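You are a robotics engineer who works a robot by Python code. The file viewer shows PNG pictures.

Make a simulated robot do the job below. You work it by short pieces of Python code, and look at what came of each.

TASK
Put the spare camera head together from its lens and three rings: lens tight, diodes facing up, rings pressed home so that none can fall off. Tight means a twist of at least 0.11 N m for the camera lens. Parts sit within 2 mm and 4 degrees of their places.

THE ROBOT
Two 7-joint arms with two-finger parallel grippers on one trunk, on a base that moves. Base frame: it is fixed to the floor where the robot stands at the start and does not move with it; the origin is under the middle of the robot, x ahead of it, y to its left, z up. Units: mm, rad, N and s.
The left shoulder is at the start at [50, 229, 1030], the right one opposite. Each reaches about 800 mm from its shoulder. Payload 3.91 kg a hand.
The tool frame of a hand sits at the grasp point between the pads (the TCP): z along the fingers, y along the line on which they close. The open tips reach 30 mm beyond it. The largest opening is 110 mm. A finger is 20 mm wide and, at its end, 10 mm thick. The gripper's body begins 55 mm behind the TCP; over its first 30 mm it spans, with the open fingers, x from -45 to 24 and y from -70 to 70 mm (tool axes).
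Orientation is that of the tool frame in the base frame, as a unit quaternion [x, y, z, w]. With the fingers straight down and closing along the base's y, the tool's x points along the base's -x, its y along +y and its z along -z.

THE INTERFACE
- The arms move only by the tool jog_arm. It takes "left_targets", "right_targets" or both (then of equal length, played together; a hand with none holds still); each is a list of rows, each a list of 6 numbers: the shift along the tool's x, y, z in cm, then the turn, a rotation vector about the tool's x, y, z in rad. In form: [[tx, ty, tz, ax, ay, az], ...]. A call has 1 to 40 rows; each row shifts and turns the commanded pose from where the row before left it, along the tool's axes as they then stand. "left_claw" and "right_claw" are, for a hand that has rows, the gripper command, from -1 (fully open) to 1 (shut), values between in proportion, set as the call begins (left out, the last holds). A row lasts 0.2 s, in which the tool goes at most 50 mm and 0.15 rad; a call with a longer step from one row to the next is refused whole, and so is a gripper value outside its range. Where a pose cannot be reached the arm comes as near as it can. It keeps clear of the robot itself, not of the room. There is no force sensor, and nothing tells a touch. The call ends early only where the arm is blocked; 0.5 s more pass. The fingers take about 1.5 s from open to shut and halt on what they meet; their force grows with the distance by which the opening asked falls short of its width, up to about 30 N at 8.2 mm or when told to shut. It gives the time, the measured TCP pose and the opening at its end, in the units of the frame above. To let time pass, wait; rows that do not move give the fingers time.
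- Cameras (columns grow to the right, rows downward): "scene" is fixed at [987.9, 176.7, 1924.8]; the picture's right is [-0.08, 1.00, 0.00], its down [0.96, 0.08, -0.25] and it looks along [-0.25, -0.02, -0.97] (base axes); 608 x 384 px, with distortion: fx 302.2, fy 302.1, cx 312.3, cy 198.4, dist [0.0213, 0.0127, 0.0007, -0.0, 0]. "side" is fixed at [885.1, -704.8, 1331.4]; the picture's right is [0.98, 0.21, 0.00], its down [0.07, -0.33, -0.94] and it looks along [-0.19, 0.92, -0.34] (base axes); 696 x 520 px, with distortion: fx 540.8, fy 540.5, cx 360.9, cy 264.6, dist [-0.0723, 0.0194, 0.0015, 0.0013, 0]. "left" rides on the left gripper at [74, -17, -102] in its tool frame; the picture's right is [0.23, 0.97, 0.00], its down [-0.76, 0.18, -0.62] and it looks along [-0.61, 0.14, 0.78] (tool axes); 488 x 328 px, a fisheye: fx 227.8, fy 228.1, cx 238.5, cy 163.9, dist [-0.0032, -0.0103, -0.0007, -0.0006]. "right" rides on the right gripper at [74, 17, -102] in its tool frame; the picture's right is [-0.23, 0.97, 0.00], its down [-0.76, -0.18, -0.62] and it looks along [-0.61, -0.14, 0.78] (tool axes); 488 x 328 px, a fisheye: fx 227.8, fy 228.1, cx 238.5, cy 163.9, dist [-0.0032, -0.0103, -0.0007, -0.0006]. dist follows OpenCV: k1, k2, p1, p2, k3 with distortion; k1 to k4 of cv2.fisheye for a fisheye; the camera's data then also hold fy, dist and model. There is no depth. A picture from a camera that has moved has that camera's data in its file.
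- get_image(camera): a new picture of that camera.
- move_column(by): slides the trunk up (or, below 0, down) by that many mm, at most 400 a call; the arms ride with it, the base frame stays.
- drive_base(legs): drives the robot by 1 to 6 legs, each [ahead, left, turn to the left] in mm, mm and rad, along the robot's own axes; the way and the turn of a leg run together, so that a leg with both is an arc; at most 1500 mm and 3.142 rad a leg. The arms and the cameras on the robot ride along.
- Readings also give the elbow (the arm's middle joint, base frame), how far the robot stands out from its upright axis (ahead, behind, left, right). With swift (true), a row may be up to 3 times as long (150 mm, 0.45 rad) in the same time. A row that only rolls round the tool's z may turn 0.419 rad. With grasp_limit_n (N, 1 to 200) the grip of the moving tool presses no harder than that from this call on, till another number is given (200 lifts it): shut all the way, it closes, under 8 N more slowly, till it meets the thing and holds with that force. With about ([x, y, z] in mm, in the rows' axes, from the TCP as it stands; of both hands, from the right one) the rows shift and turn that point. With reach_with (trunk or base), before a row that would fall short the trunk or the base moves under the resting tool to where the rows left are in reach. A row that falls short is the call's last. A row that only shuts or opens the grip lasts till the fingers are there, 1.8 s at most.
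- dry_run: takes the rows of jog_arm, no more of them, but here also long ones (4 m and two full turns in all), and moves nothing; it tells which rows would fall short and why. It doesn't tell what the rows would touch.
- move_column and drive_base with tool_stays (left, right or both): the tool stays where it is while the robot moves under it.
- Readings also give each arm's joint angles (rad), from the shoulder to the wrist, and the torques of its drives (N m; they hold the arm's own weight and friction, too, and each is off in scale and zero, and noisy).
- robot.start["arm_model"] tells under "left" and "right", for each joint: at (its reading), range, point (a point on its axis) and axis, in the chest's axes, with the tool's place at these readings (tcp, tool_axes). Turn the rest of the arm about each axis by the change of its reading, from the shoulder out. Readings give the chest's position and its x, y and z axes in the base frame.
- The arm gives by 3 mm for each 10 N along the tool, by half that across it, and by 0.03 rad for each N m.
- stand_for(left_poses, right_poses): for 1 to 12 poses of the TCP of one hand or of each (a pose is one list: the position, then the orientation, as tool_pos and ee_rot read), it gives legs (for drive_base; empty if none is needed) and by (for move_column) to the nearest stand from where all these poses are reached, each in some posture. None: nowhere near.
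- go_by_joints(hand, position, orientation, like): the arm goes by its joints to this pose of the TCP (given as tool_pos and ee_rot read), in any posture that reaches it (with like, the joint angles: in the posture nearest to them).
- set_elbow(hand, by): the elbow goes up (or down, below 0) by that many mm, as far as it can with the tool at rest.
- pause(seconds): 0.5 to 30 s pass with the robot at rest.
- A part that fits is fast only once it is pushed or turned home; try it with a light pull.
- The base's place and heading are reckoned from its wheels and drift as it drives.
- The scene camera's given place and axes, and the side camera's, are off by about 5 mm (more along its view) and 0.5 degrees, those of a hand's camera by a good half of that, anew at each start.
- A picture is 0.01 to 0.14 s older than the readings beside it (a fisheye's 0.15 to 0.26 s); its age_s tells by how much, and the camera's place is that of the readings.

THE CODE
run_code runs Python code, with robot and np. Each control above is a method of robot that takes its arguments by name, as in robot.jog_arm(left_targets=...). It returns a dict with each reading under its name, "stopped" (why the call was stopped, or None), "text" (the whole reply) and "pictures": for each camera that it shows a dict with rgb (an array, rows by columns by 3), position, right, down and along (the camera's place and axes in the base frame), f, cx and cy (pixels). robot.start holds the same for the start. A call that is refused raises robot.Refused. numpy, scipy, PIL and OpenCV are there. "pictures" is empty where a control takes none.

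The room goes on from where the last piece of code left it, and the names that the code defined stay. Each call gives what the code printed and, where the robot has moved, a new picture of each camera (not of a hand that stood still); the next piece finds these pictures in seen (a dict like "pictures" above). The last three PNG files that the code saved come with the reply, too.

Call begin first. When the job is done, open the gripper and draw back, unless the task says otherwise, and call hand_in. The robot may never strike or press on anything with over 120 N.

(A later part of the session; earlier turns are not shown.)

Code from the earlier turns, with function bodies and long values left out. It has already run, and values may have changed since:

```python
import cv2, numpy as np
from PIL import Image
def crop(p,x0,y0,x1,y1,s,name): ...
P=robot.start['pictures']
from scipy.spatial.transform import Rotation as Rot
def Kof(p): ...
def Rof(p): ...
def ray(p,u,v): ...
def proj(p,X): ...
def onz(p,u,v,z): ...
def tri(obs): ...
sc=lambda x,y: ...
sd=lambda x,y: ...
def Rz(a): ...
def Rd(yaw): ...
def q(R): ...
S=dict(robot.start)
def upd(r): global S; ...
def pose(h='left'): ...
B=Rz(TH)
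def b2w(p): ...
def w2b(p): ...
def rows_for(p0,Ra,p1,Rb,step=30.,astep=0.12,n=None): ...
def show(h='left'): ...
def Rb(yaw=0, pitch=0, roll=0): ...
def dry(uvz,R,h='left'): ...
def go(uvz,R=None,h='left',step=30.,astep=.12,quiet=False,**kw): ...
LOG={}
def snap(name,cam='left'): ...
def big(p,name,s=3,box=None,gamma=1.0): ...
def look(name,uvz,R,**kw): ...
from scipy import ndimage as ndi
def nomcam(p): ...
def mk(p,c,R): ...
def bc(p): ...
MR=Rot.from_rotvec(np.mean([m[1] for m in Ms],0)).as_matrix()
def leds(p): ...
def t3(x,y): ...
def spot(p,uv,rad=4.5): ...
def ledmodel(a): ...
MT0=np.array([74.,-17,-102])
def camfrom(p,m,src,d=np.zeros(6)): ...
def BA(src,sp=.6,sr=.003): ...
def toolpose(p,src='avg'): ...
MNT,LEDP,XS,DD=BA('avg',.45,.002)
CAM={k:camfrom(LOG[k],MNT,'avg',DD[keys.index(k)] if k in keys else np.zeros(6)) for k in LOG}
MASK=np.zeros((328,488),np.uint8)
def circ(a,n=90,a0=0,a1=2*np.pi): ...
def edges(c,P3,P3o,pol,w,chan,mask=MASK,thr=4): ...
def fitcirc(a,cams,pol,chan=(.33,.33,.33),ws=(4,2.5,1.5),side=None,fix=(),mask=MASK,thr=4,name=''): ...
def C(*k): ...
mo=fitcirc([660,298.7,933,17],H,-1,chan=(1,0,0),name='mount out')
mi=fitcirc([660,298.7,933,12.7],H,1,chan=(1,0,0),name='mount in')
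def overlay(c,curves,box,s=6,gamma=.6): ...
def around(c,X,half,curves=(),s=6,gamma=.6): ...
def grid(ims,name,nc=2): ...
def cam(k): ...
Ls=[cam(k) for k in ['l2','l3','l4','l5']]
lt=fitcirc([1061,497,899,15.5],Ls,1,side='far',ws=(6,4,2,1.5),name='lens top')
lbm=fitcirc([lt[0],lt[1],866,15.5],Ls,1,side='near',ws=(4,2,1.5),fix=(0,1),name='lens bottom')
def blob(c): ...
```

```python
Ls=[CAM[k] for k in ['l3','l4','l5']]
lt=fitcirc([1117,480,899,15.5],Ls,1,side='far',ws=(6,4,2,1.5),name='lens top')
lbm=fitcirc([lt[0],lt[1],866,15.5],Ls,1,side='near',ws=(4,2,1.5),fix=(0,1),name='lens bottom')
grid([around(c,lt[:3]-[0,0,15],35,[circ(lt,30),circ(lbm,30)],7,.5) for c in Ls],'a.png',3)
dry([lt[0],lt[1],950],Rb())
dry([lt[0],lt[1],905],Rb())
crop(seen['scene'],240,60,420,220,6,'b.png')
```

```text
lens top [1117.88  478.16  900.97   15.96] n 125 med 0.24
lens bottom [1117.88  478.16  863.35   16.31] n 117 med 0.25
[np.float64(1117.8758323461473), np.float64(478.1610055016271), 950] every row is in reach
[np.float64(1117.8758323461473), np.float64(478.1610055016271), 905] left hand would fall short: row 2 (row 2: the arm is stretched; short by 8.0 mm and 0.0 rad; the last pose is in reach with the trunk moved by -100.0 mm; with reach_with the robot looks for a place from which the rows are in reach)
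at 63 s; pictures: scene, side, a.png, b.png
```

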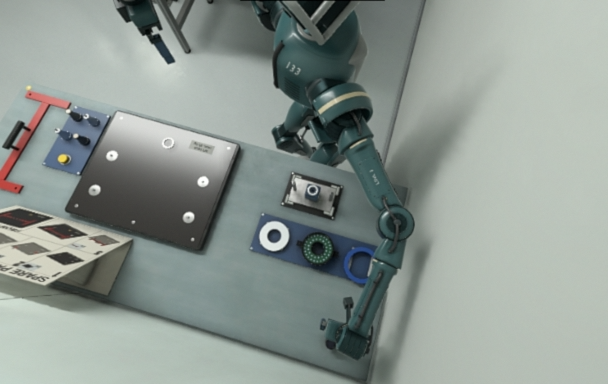

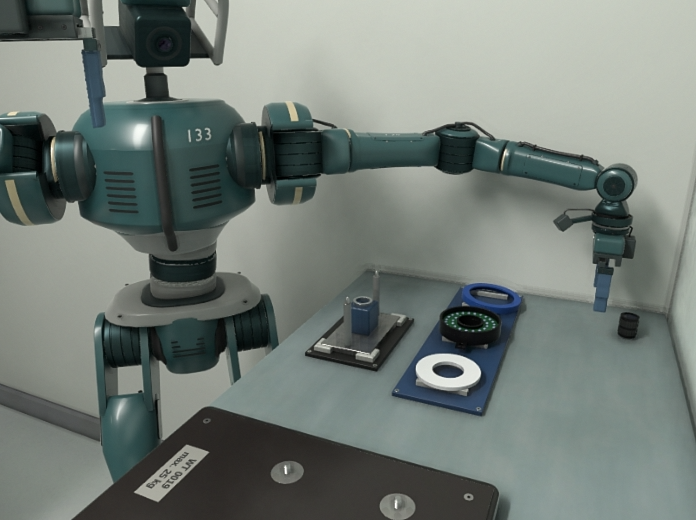

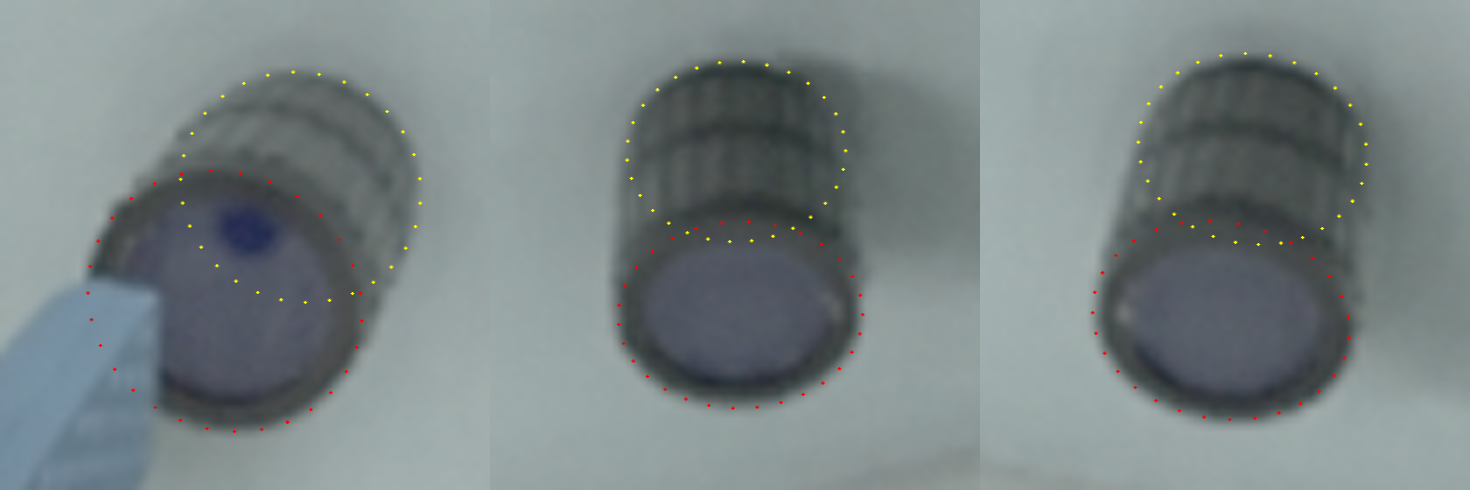

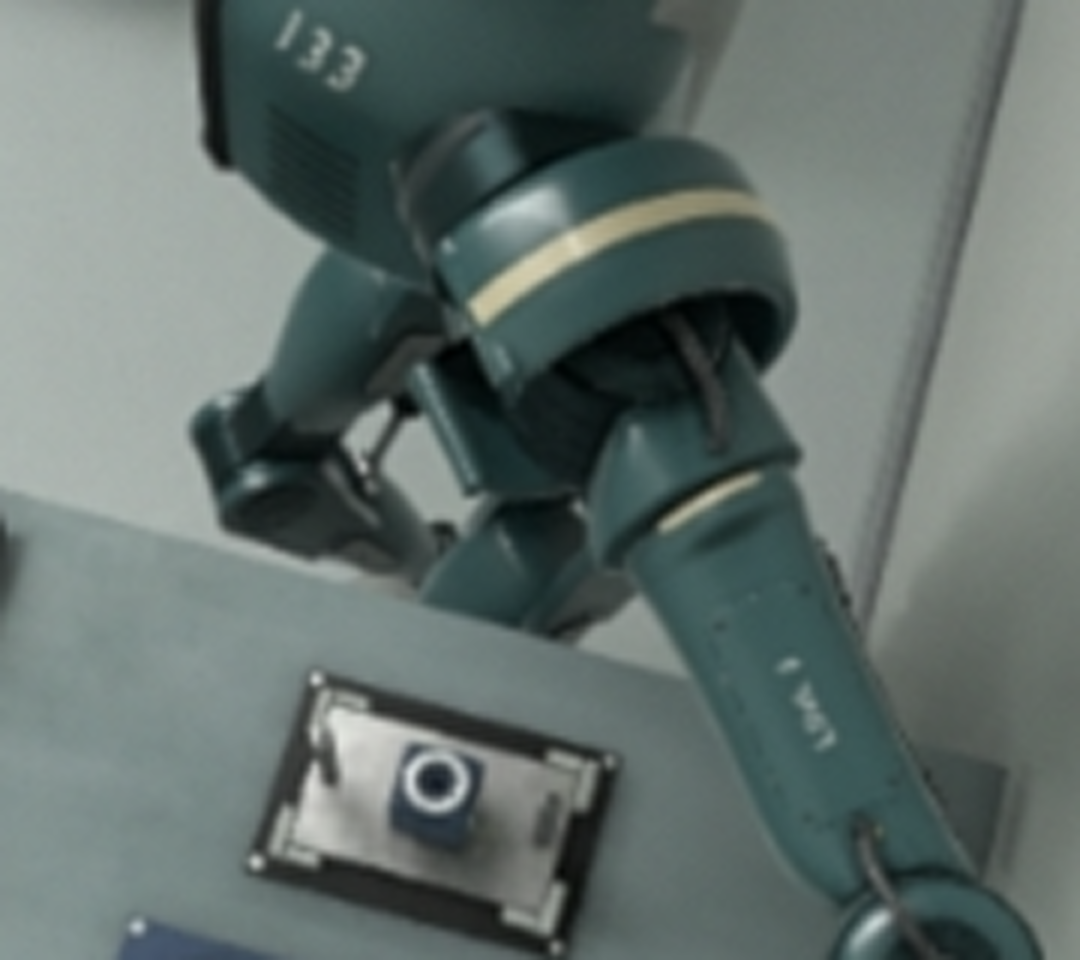

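```python
go([1090,455,1020],Rb())
upd(robot.move_column(by=-50))
upd(robot.drive_base(legs=[[5,32,0]]));print(w2b(S['chest position']));show()
look('l6',[1110,478,955],Rb(0.9,0))
look('l7',[1112,478,950],Rb(0,0))
Ls=[cam(k) for k in ['l6','l7']]
for c in Ls: print(onz(c,*blob(c),882))
lt=fitcirc([1117,478,901,16],Ls,1,side='far',ws=(6,4,2,1.5),name='lens top')
lbm=fitcirc([lt[0],lt[1],864,16],Ls,1,side='near',ws=(4,2,1.5),fix=(0,1),name='lens bottom')
grid([around(c,lt[:3]-[0,0,15],35,[circ(lt,30),circ(lbm,30)],7,.5) for c in Ls],'a.png',2)
dry([lt[0],lt[1],905],Rb())
```

```text
left uvz [1090.01  455.12 1020.  ] rot [-0.002, -0.002, -0.0] open 110.0 q [ 1.78  1.48 -1.7   0.77  1.53 -1.64  0.18] elb [ 790.48  491.13 1192.2 ] tq [ 6.79 -3.33  4.31  0.84  0.02  0.17  0.14]
[ 341.92  244.09 1132.4 ]
left uvz [1117.99  471.61  968.9 ] rot [0.0, -0.002, -0.0] open 110.0 q [ 1.87  1.48 -1.81  0.77  1.55 -1.63  0.18] elb [ 821.96  504.96 1142.1 ] tq [ 7.46 -4.71  4.55  0.35  0.02  0.11  0.08]
left uvz [1110.67  475.53  956.4 ] rot [0.004, -0.002, 0.9] open 110.0 q [ 1.8   1.52 -1.76  0.84  1.55 -1.61  1.1 ] elb [ 814.48  515.69 1133.2 ] tq [ 6.34 -3.6   5.04  0.12  0.07  0.18  0.11]
left uvz [1111.71  479.42  948.5 ] rot [-0.008, -0.001, 0.002] open 110.0 q [ 1.73  1.52 -1.71  0.82  1.57 -1.58  0.19] elb [ 811.52  516.72 1135.  ] tq [ 6.55 -3.21  4.59  0.4   0.01  0.14  0.15]
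[1118.47  480.76  882.  ]
[1119.96  479.85  882.  ]
lens top [1117.4   478.7   900.92   16.19] n 101 med 0.14
lens bottom [1117.4   478.7   863.23   16.2 ] n 79 med 0.21
[np.float64(1117.3994062475495), np.float64(478.7042411097956), 905] every row is in reach
at 71 s; pictures: scene, right, left, side, a.png
```

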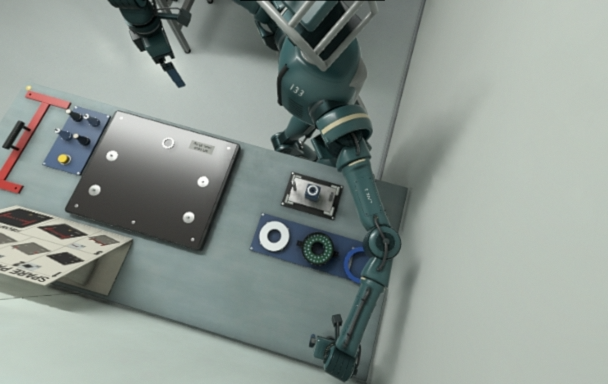

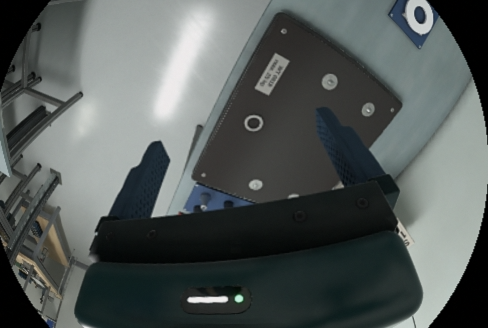

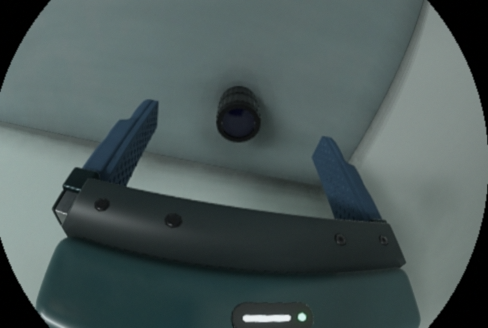

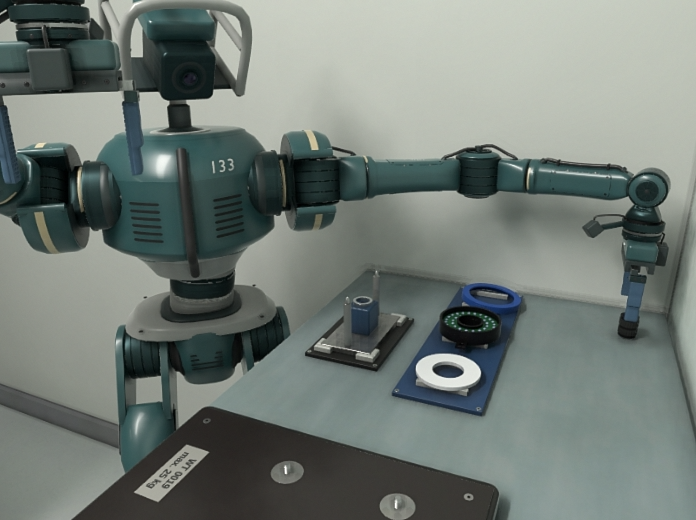

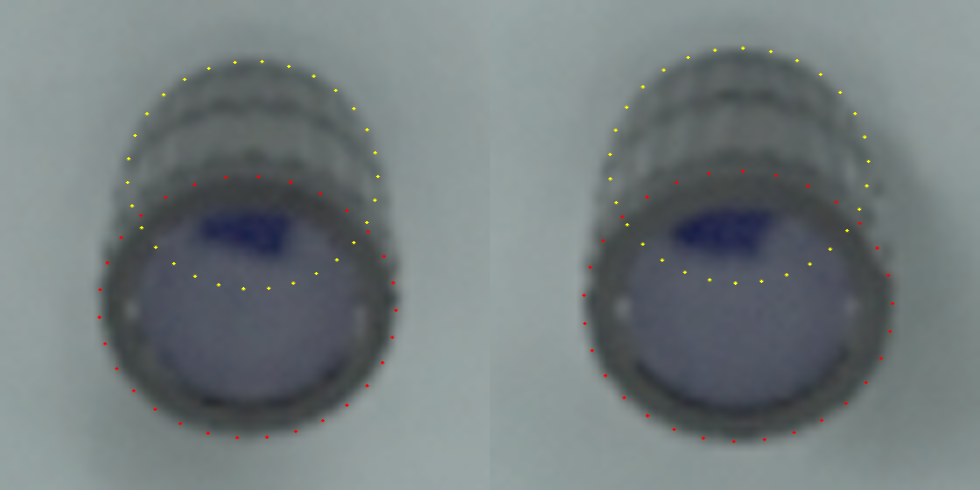

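```python
CMD=None
def sync(p=None):
    global CMD
    if p is None:
        t,R=pose();CMD=[B.T@t,B.T@R]
    else: CMD=list(toolpose(p))
def RB(yaw=0,pitch=0,roll=0): return B.T@Rb(yaw,pitch,roll)
def mv(t,R=None,step=30.,astep=.12,n=None,gain=0.,quiet=False,**kw):
    # move by the tracked commanded pose (bench frame)
    global CMD
    if R is None: R=CMD[1]
    rows=rows_for(CMD[0],CMD[1],np.array(t,float),R,step,astep,n)
    for i in range(0,len(rows),40):
        r=upd(robot.jog_arm(left_targets=rows[i:i+40],**kw))
        if r.get('stopped'): print(r['text']);sync();return r
    CMD=[np.array(t,float),R.copy()]
    p,Rm=pose();e=B.T@p-CMD[0];er=Rot.from_matrix(B.T@Rm@R.T).as_rotvec()
    if not quiet: print('at',B.T@p,'err',e,er*1000,'open',S['left_opening'],'q7',S['left_joint angles'][6],'elbv %.0f'%w2b(S['left_elbow'])[1],'tq',np.array(S['left_joint torques']))
    if gain: CMD=[CMD[0]+gain*e,Rot.from_rotvec(gain*er).as_matrix()@R]
    return r
def claw(mm,lim=None,n=1):
    kw={} if lim is None else {'grasp_limit_n':lim}
    r=upd(robot.jog_arm(left_targets=[[0]*6]*n,left_claw=float(np.clip(1-2*mm/110,-1,1)),**kw));print('opening',S['left_opening']);return r
def shot(name):
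    upd(robot.pause(seconds=0.5));snap(name);return cam(name)
def toolcam(p): return mk(p,MT0+MNT[:3],Rot.from_rotvec(MNT[3:]).as_matrix()@MR)
FL=np.diag([-1.,1,-1])
def hcam(p):
    # hand frame with z up: x ahead (away from the camera), y = tool y
    return mk(p,FL@(MT0+MNT[:3]),FL@Rot.from_rotvec(MNT[3:]).as_matrix()@MR)
sync(LOG['l7'])
claw(80)
mv([1117.4,478.7,925],RB(),gain=.3)
mv([1117.4,478.7,904],RB(),step=10,gain=.3)
c=shot('l8');h=hcam(LOG['l8'])
a=fitcirc([0,0,901-toolpose(LOG['l8'])[0][2],16.1],[h],1,side='far',fix=(2,),mask=None,name='in hand');print(toolpose(LOG['l8'])[0])
Image.fromarray(overlay(h,[circ(a,40),circ([0,0,a[2],16.1],40)],(120,60,380,240),5,.5)).save('a.png')
```

```text
opening 80.0
at [1118.38  479.75  926.3 ] err [0.98 1.05 1.3 ] [ 3.78  2.39 -2.32] open 80.0 q7 0.155 elbv 506 tq [ 7.64 -1.31  4.73  0.12 -0.09  0.1   0.15]
at [1116.4   478.43  904.8 ] err [-1.   -0.27  0.8 ] [ 3.78  2.39 -2.32] open 80.0 q7 0.157 elbv 504 tq [ 7.45 -0.75  4.53 -0.49 -0.03  0.08  0.1 ]
in hand [ 1.3   0.91 -4.01 16.31] n 51 med 0.08
[1116.36  477.83  905.01]
at 74 s; pictures: scene, left, side, a.png
```

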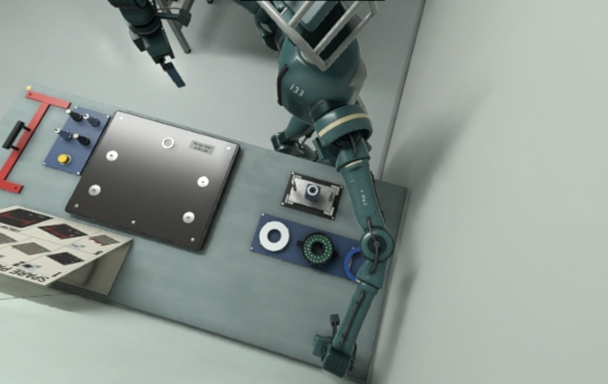

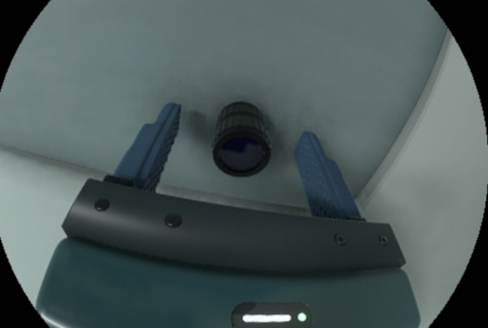

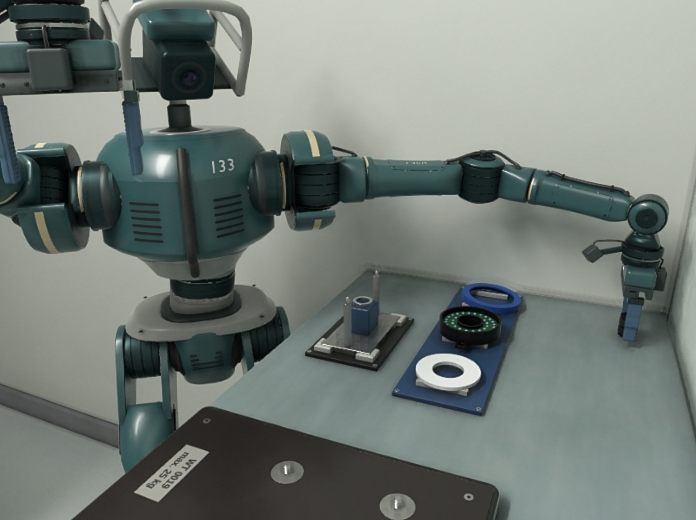

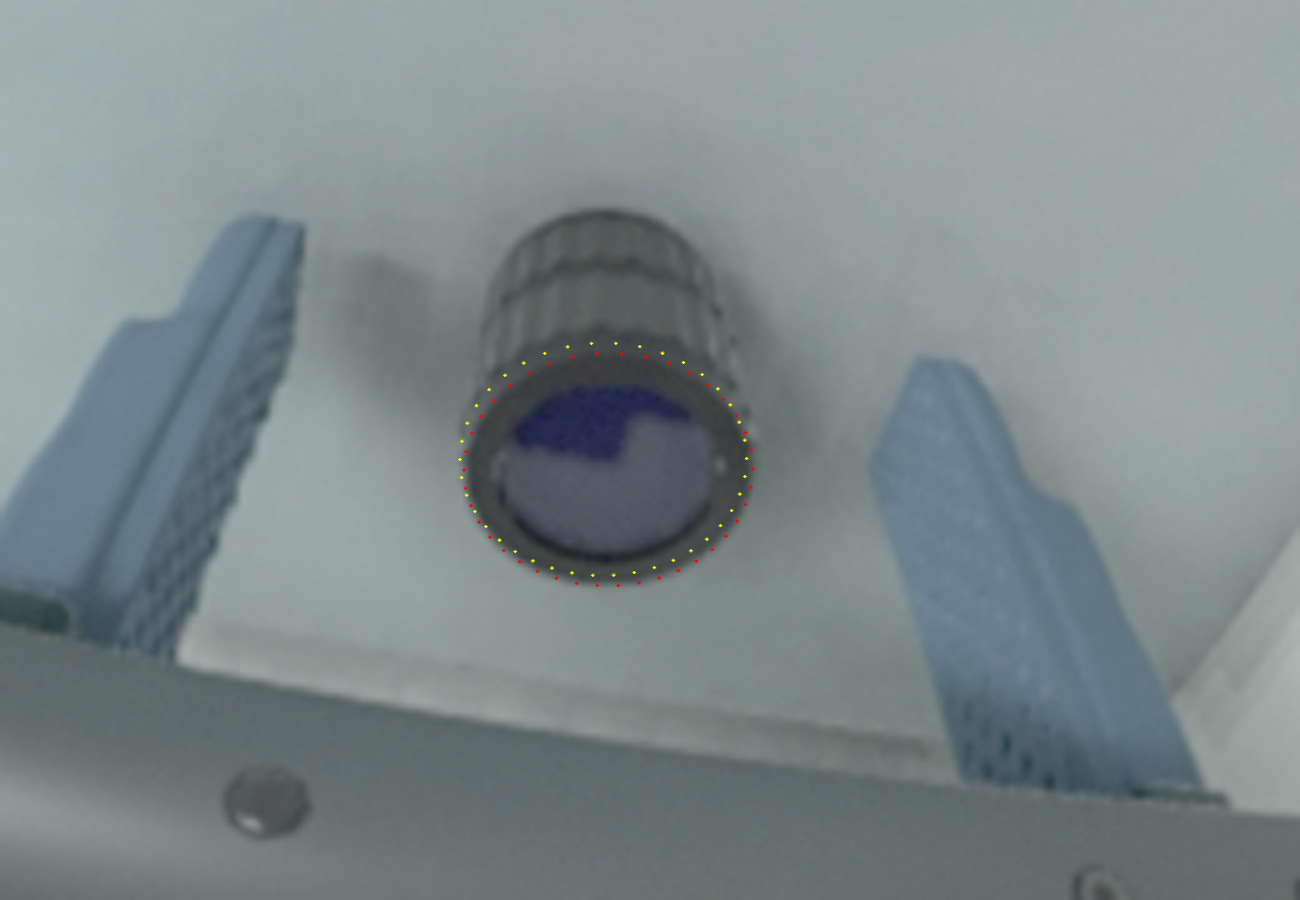

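```python
mv(CMD[0]+[1.1,0.8,-2])
claw(40)
claw(0,lim=18)
c=shot('l9');h=hcam(LOG['l9'])
a=fitcirc([0,0,-2,16.2],[h],1,side='far',fix=(2,),mask=None,name='in hand');print(toolpose(LOG['l9'])[0])
mv(CMD[0]+[-10,0,60],step=15)
c=shot('l10');h2=hcam(LOG['l10'])
grid([overlay(x,[circ([0,0,-2,16.2],40),circ([0,0,-39.7,16.2],40)],(170,80,320,210),5,.5) for x in (h,h2)],'a.png')
```

```text
at [1116.97  479.67  903.1 ] err [-1.23  0.25  0.86] [ 0.66  1.47 -1.62] open 80.0 q7 0.148 elbv 506 tq [ 6.79 -0.02  4.49 -0.28 -0.01  0.12  0.08]
opening 40.0
opening 33.3
in hand [ 0.53  0.99 -2.   16.33] n 50 med 0.09
[1116.72  479.25  903.39]
at [1105.67  479.52  963.4 ] err [-2.53  0.1   1.16] [ 0.66  1.47 -1.62] open 33.2 q7 0.204 elbv 520 tq [ 6.68 -2.92  5.01  0.4   0.01  0.07  0.1 ]
at 79 s; pictures: scene, left, side, a.png
```

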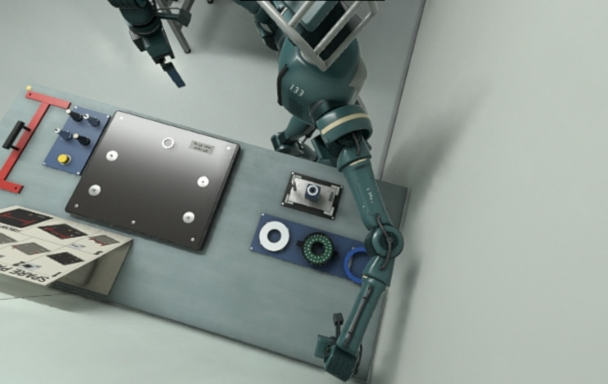

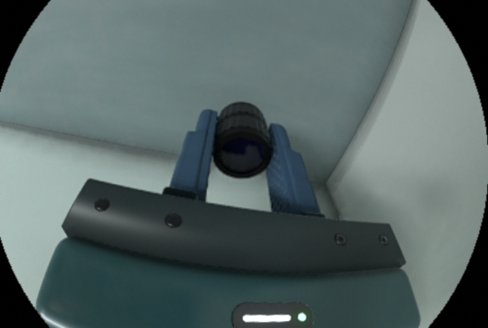

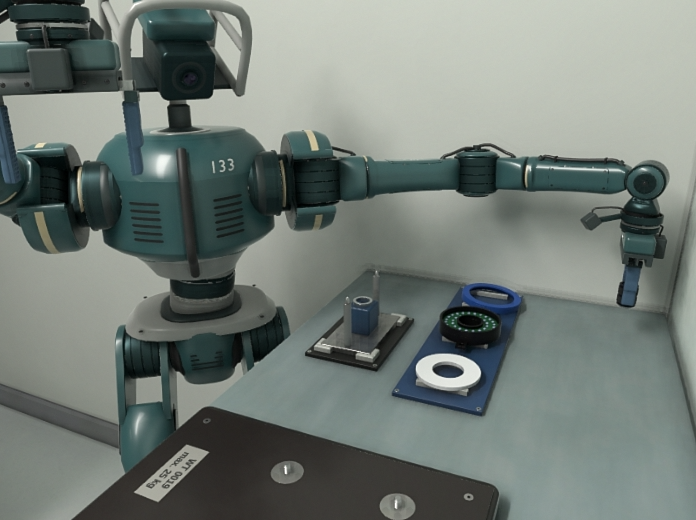

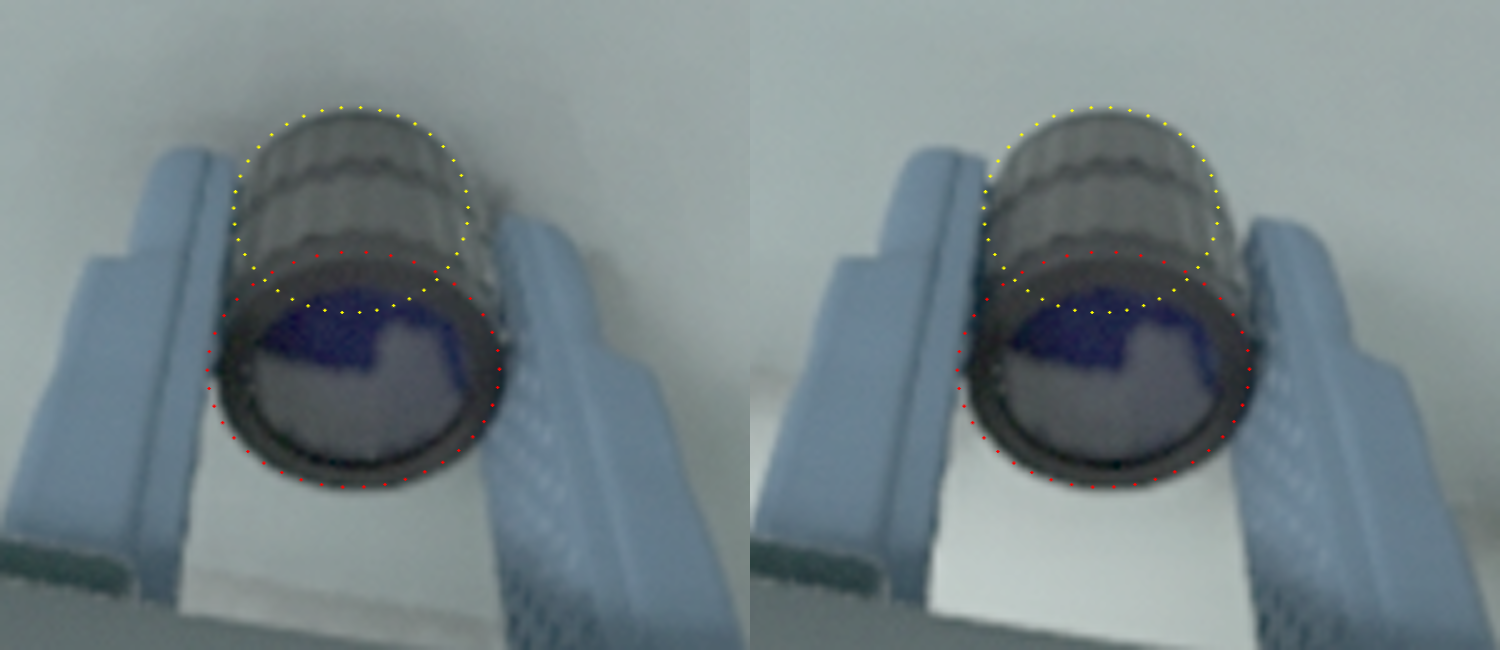

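```python
mv([1075,400,1060],RB())
upd(robot.move_column(by=60));sync()
mv([1000,200,1110],RB(-0.3))
mv([874,26,1110],RB(-0.88))
upd(robot.drive_base(legs=[[128,-190,0],[0,0,0.888]]));print(w2b(S['chest position']),S['chest axes']);show();sync()
```

```text
at [1074.68  400.9  1061.7 ] err [-0.32  0.9   1.7 ] [ 1.79  2.19 -2.32] open 33.2 q7 0.475 elbv 513 tq [ 7.46 -4.32  5.41  1.06  0.08  0.18  0.05]
at [ 997.82  198.7  1111.7 ] err [-2.18 -1.3   1.7 ] [ 1.8  -4.1  -3.55] open 33.2 q7 0.784 elbv 448 tq [11.54 -3.06  6.8   0.29  0.01  0.18  0.14]
at [ 871.05   24.74 1111.1 ] err [-2.95 -1.26  1.1 ] [-0.67 -1.89  0.53] open 33.2 q7 0.709 elbv 322 tq [15.21 -1.22  6.97 -0.09  0.04  0.18  0.07]
[ 272.63   25.17 1189.8 ] [[0.9829, -0.1841, -0.0001], [0.1841, 0.9829, 0.0002], [0.0001, -0.0002, 1.0]]
left uvz [ 773.51  305.05 1110.2 ] rot [0.002, -0.004, 0.024] open 33.2 q [ 1.79  0.84 -1.54  1.52  1.71 -1.77  0.71] elb [ 535.44  473.31 1240.6 ] tq [16.13 -1.95  6.58 -0.57 -0.03  0.05  0.11]
at 91 s; pictures: scene, right, left, side
```

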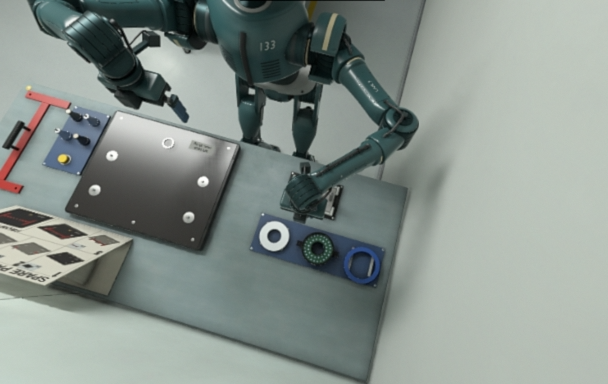

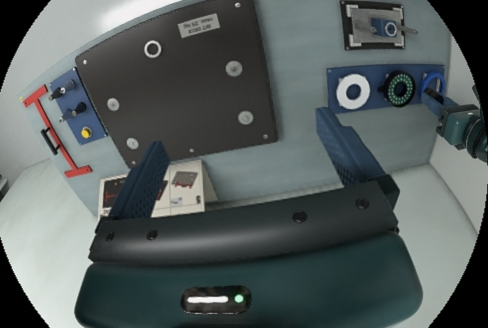

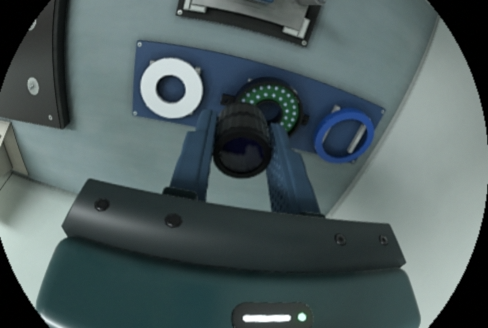

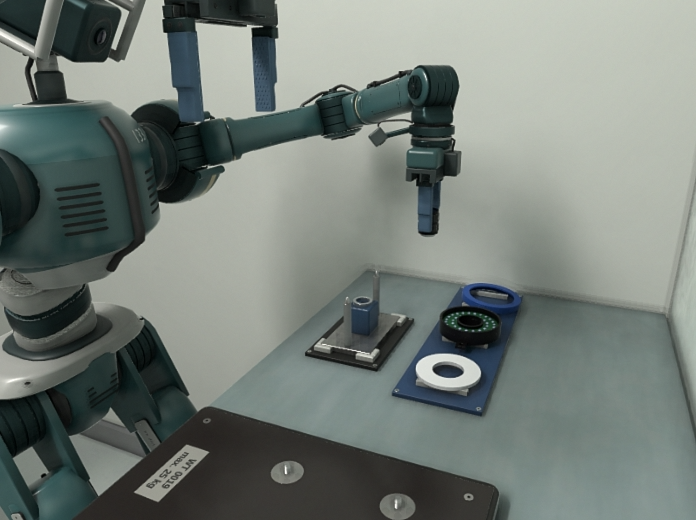

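```python
mv([690,299,1040],RB(-1.2),gain=.4);shot('m1')
mv([680,299,1040],RB(0),gain=.4);shot('m2')
mv([670,299,1040],RB(1.2),gain=.4);shot('m3')
grid([overlay(CAM[k],[circ(mo,30),XS],(100,0,400,210),3,.8) for k in ['m1','m2','m3']],'a.png')
```

```text
at [ 687.28  299.1  1039.6 ] err [-2.72  0.1  -0.4 ] [-1.75  0.96  3.35] open 33.2 q7 -0.311 elbv 519 tq [12.69 -0.85  6.65 -0.26  0.06  0.    0.15]
at [ 680.41  299.75 1040.3 ] err [0.41 0.75 0.3 ] [ 2.19 -1.79  1.66] open 33.2 q7 0.902 elbv 522 tq [12.78 -0.54  6.74  0.    0.1   0.02  0.14]
at [ 669.41  299.15 1039.7 ] err [-0.59  0.15 -0.3 ] [ 4.35  1.05 -1.15] open 33.2 q7 2.122 elbv 525 tq [12.26 -0.63  6.66  0.38  0.09  0.08  0.15]
at 99 s; pictures: scene, left, side, a.png
```

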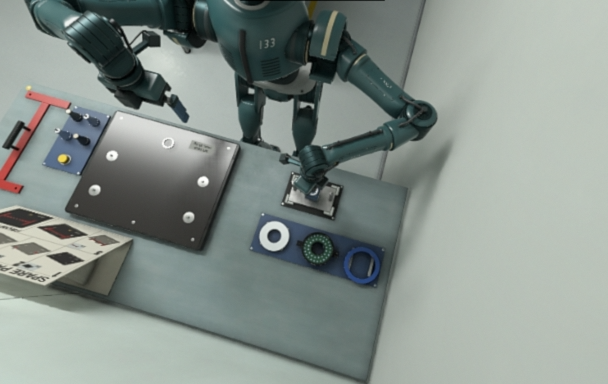

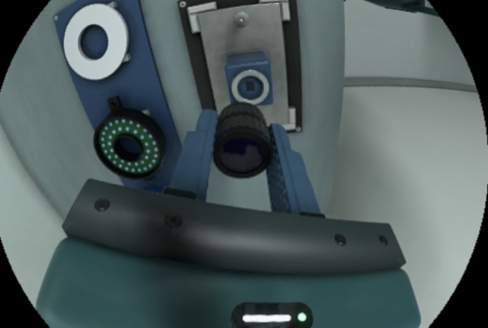

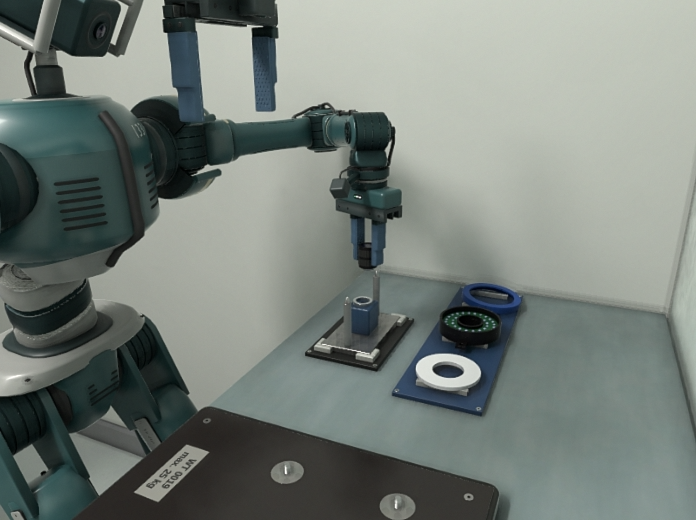

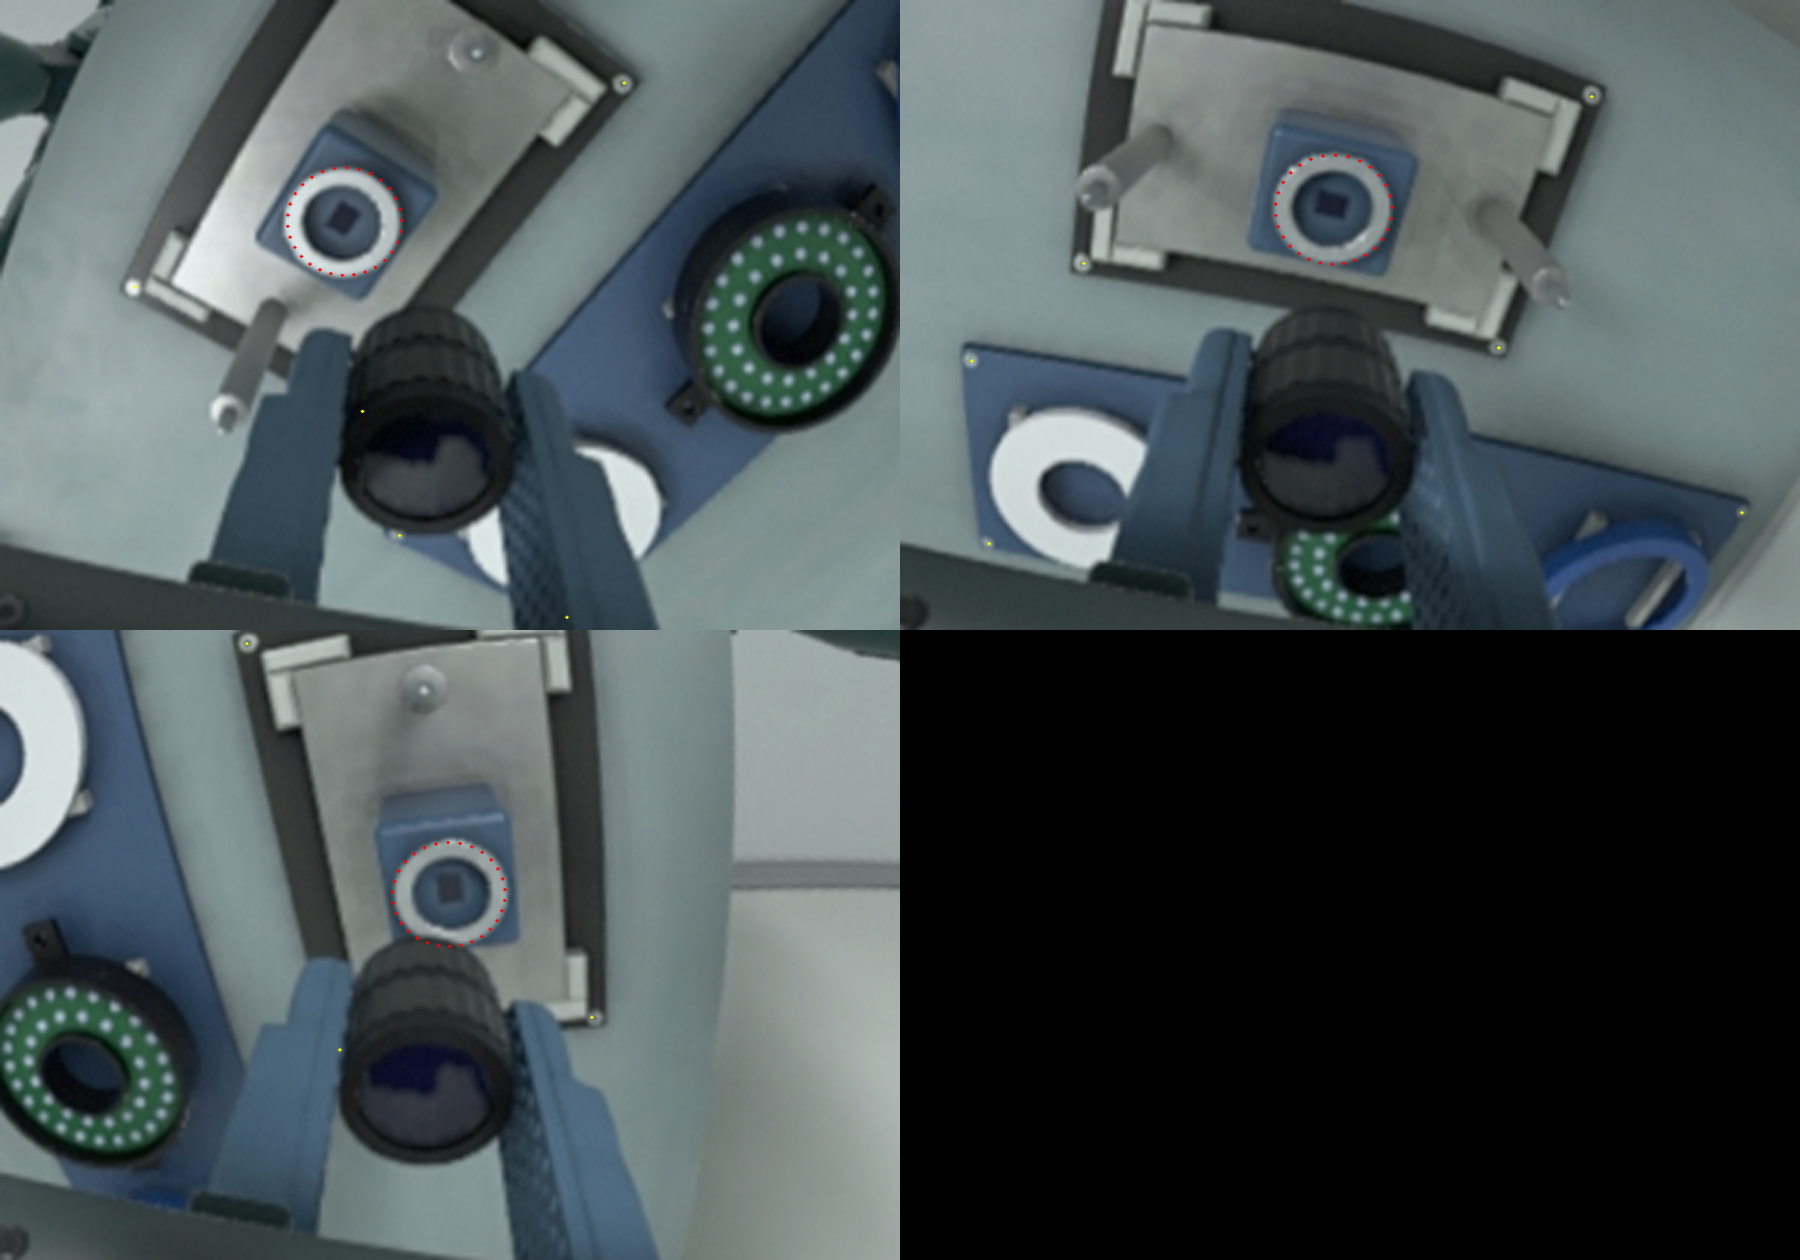

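```python
mo2=fitcirc(mo,C('m1','m2','m3'),-1,chan=(1,0,0),name='mount out',mask=None,ws=(2,1.5))
mv([660.2,298.9,1010],RB(1.57),gain=.3)
mv([660.2,298.9,992],step=8,gain=.3)
c=shot('m4');h=hcam(LOG['m4'])
a=fitcirc([0.5,1,-2,16.3],[h],1,side='far',fix=(2,),mask=None,name='top in hand')
Image.fromarray(overlay(c,[circ(mo,30),circ(mi,30),XS],(140,20,340,200),6,.7)).save('a.png')
sd_=snap('s1','side');big(sd_,'b.png',10,(325,240,405,340),.7)
```

```text
mount out [659.54 298.18 935.8   17.6 ] n 262 med 0.13
at [ 660.92  299.27 1008.  ] err [ 0.72  0.37 -2.  ] [-3.8  -4.64  1.04] open 33.2 q7 2.505 elbv 527 tq [11.54  0.12  6.36  0.14 -0.01  0.16  0.08]
at [660.16 297.99 992.2 ] err [-0.04 -0.91  0.2 ] [-2.94 -0.44 -2.09] open 33.2 q7 2.503 elbv 527 tq [11.37  0.29  6.24  0.3  -0.07  0.19  0.07]
top in hand [ 0.41  0.88 -2.   16.44] n 49 med 0.13
at 102 s; pictures: scene, left, side, a.png, b.png
```

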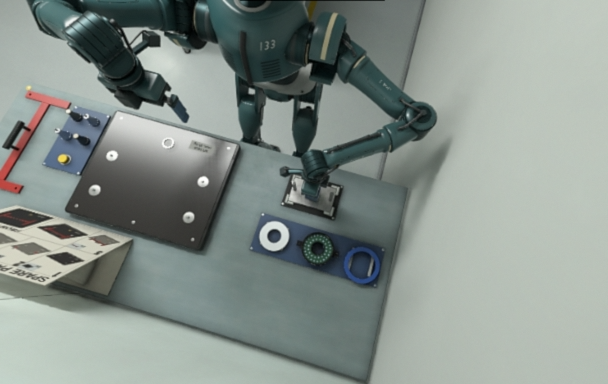

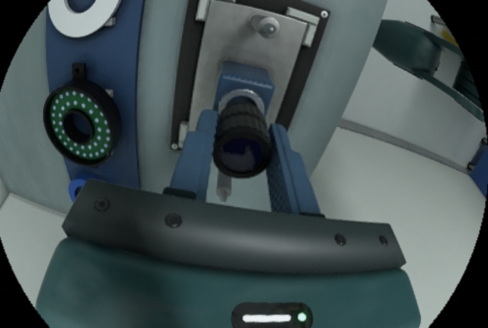

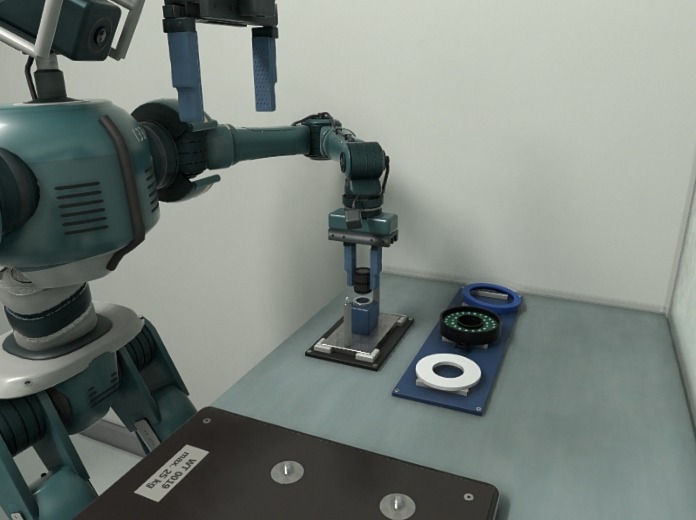

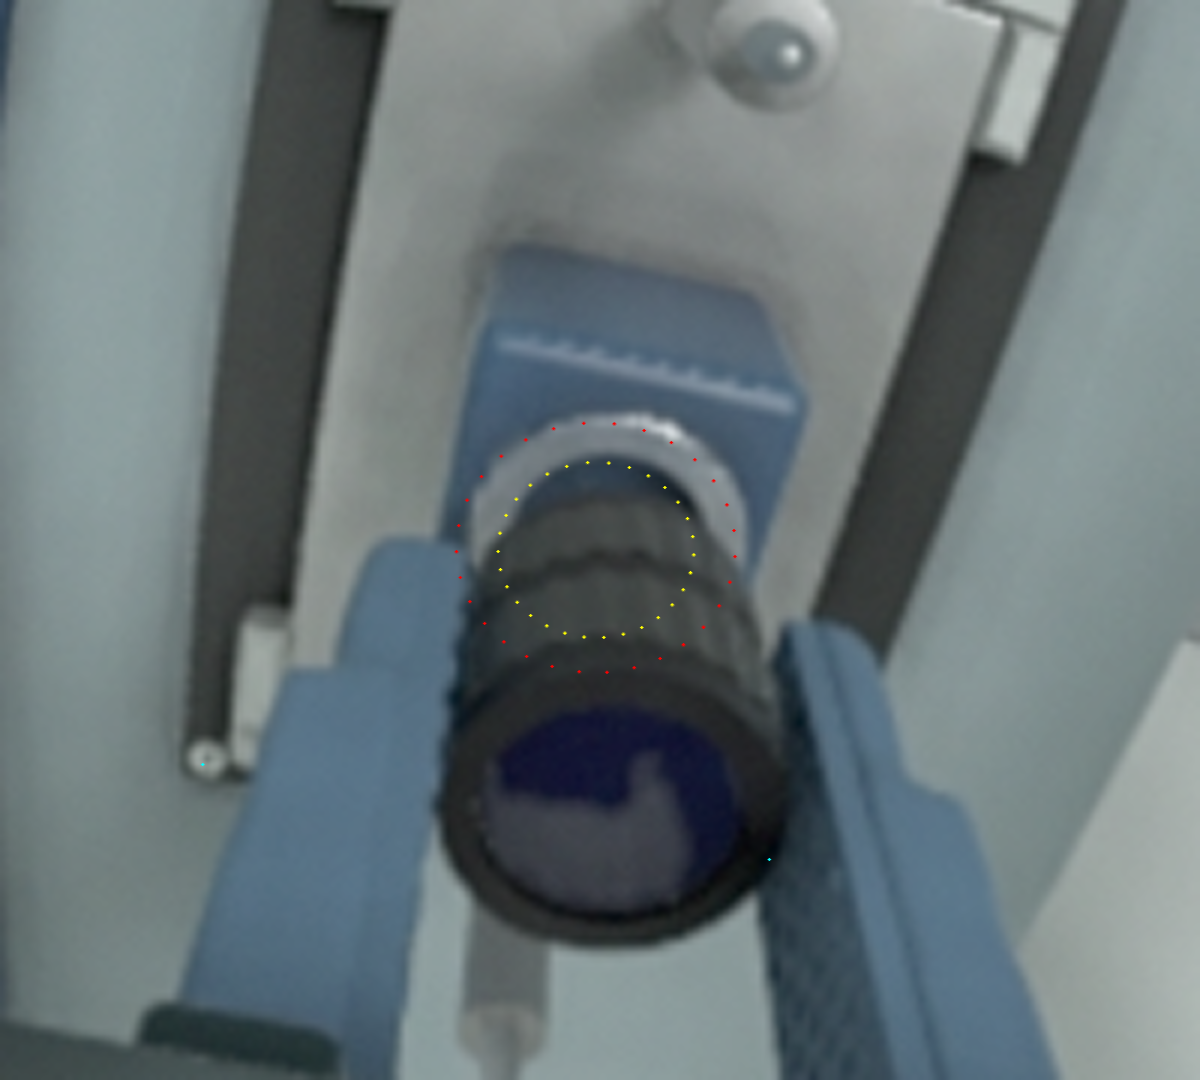

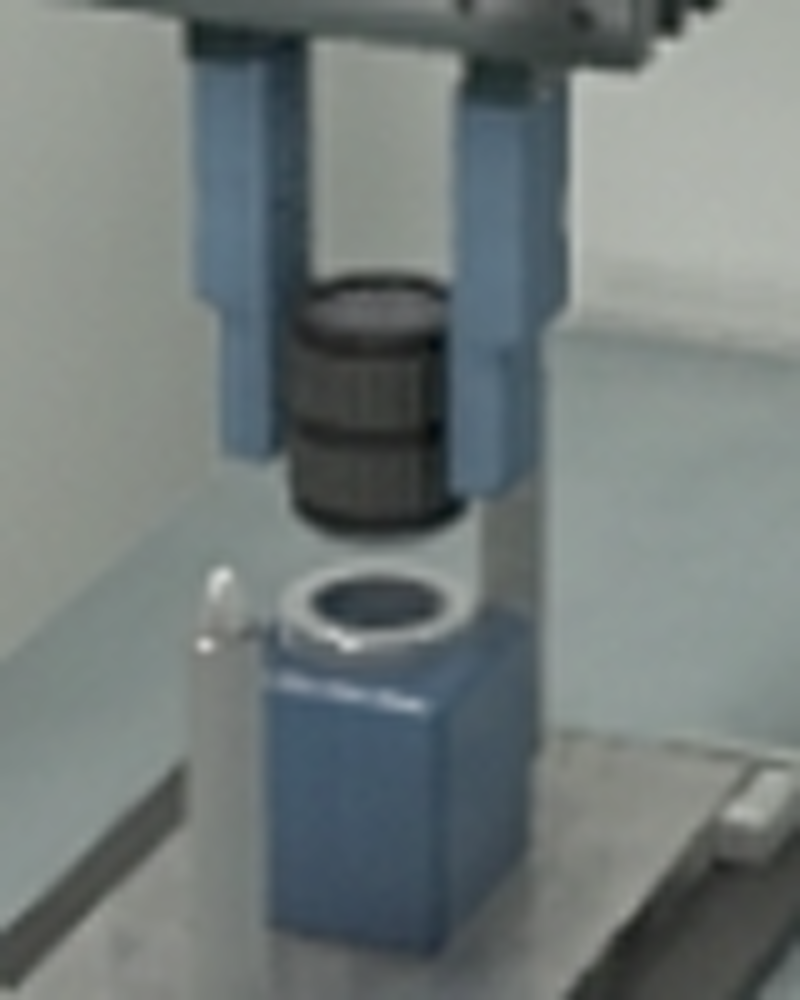

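```python
h10=hcam(LOG['l10'])
print(fitcirc([0.5,1,-39.7,16.2],[h10],1,side='near',fix=(2,),mask=None,ws=(1.5,1.5),name='bottom in hand'))
def mount_in_hand(k,z=None,init=None,show_=True):
    p=LOG[k];h=hcam(p);t,R=toolpose(p);Rh=R@FL
    x=Rh.T@(np.array([659.8,298.5,935.4])-t)
    if z is not None: x[2]=z
    if init is not None: x[:2]=init
    m=np.zeros((328,488),np.uint8)
    hull=cv2.convexHull(np.vstack([proj(h,circ([.5,1,-39.7,17.2])),proj(h,circ([.5,1,-2,17.5]))]).astype(np.float32))
    cv2.fillPoly(m,[np.round(hull).astype(np.int32)],1);m[108:]=1
    a=fitcirc([*x,17.65],[h],-1,chan=(1,0,0),fix=(2,3),mask=m,ws=(3.5,2,1.5),name='mount out (pred %s)'%x)
    b=None
    try: b=fitcirc([*a[:3],12.4],[h],1,chan=(1,0,0),fix=(2,3),mask=m,ws=(2,1.5),name='mount in')
    except Exception as e: print('no inner')
    return a,b,overlay(h,[circ(a,40),circ([*a[:3],12.4],30),circ([.45,.95,a[2],17.65],40)],(200,60,290,150),8,.7)
a,b,im=mount_in_hand('m4');Image.fromarray(im).save('a.png')
```

```text
bottom in hand [  0.1    0.71 -39.7   16.12] n 37 med 0.09
[  0.1    0.71 -39.7   16.12]
mount out (pred [  0.21  -0.01 -57.48]) [ -1.06   0.94 -57.48  17.65] n 42 med 0.2
mount in [ -1.03   0.8  -57.48  12.4 ] n 36 med 0.06
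at 102 s; pictures: a.png
```

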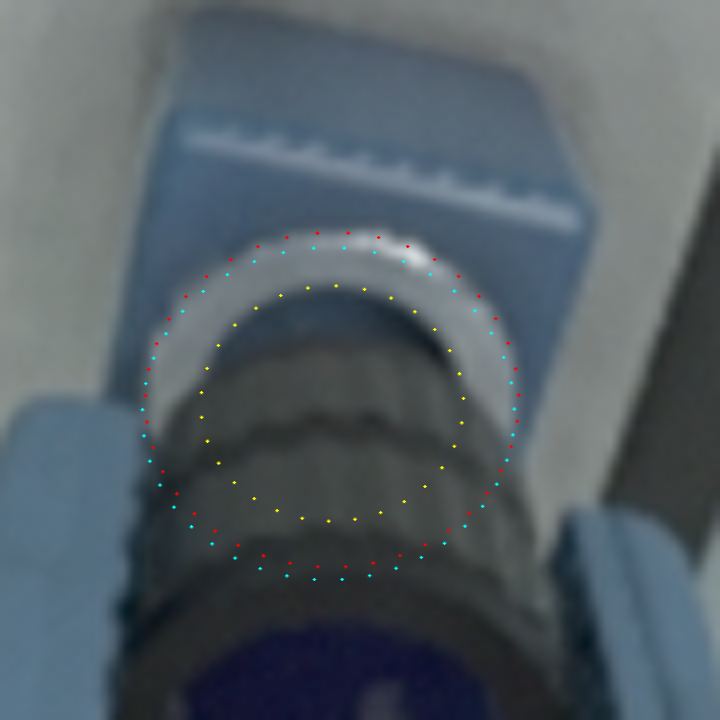

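```python
mv(CMD[0]+[-0.15,-1.0,-7],step=7)
shot('m5');a,b,im1=mount_in_hand('m5')
mv(CMD[0],RB(0),astep=.25)
shot('m6');a,b,im2=mount_in_hand('m6')
mv(CMD[0],RB(-1.57),astep=.25)
shot('m7');a,b,im3=mount_in_hand('m7')
mv(CMD[0],RB(0),astep=.25);mv(CMD[0],RB(1.57),astep=.25)
shot('m8');a,b,im4=mount_in_hand('m8')
grid([im1,im2,im3,im4],'a.png');print(CMD[0])
```

```text
at [658.47 298.26 985.6 ] err [-1.57  0.64  0.54] [-2.06 -0.31 -1.46] open 33.2 q7 2.506 elbv 526 tq [11.53 -0.43  6.38  0.5  -0.06  0.19  0.13]
mount out (pred [  0.84  -1.   -50.73]) [  0.15   0.43 -50.73  17.65] n 33 med 0.16
mount in [ -0.07   0.26 -50.73  12.4 ] n 15 med 0.05
at [658.75 297.91 985.9 ] err [-1.29  0.28  0.84] [-2.39  3.78 -0.33] open 33.2 q7 0.935 elbv 530 tq [11.18  0.25  6.47  0.19 -0.05  0.18  0.06]
mount out (pred [  1.03   0.93 -50.73]) [  0.05   0.54 -50.73  17.65] n 34 med 0.17
mount in [ -0.     0.57 -50.73  12.4 ] n 14 med 0.11
at [659.55 298.48 984.5 ] err [-0.49  0.85 -0.56] [-3.1   2.53 -0.56] open 33.2 q7 -0.632 elbv 530 tq [11.24  0.14  6.5   0.41 -0.05  0.17  0.08]
mount out (pred [ -1.42   0.42 -49.5 ]) [ -1.38   0.55 -49.5   17.65] n 36 med 0.1
mount in [ -1.56   0.45 -49.5   12.4 ] n 24 med 0.12
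at [660.1  298.29 986.3 ] err [0.06 0.66 1.24] [-2.59  5.77  1.66] open 33.2 q7 0.937 elbv 530 tq [11.39  0.5   6.47  0.86  0.    0.1   0.06]
at [660.1  298.29 985.8 ] err [0.06 0.66 0.74] [-3.66  8.16 -1.78] open 33.2 q7 2.501 elbv 527 tq [11.4   0.55  6.59  0.69  0.04  0.04  0.11]
mount out (pred [  0.11   0.25 -50.04]) [ -0.08   1.04 -50.04  17.65] n 33 med 0.22
mount in [ -0.1    0.98 -50.04  12.4 ] n 9 med 0.2
[660.04 297.63 985.06]
at 112 s; pictures: scene, left, side, a.png
```

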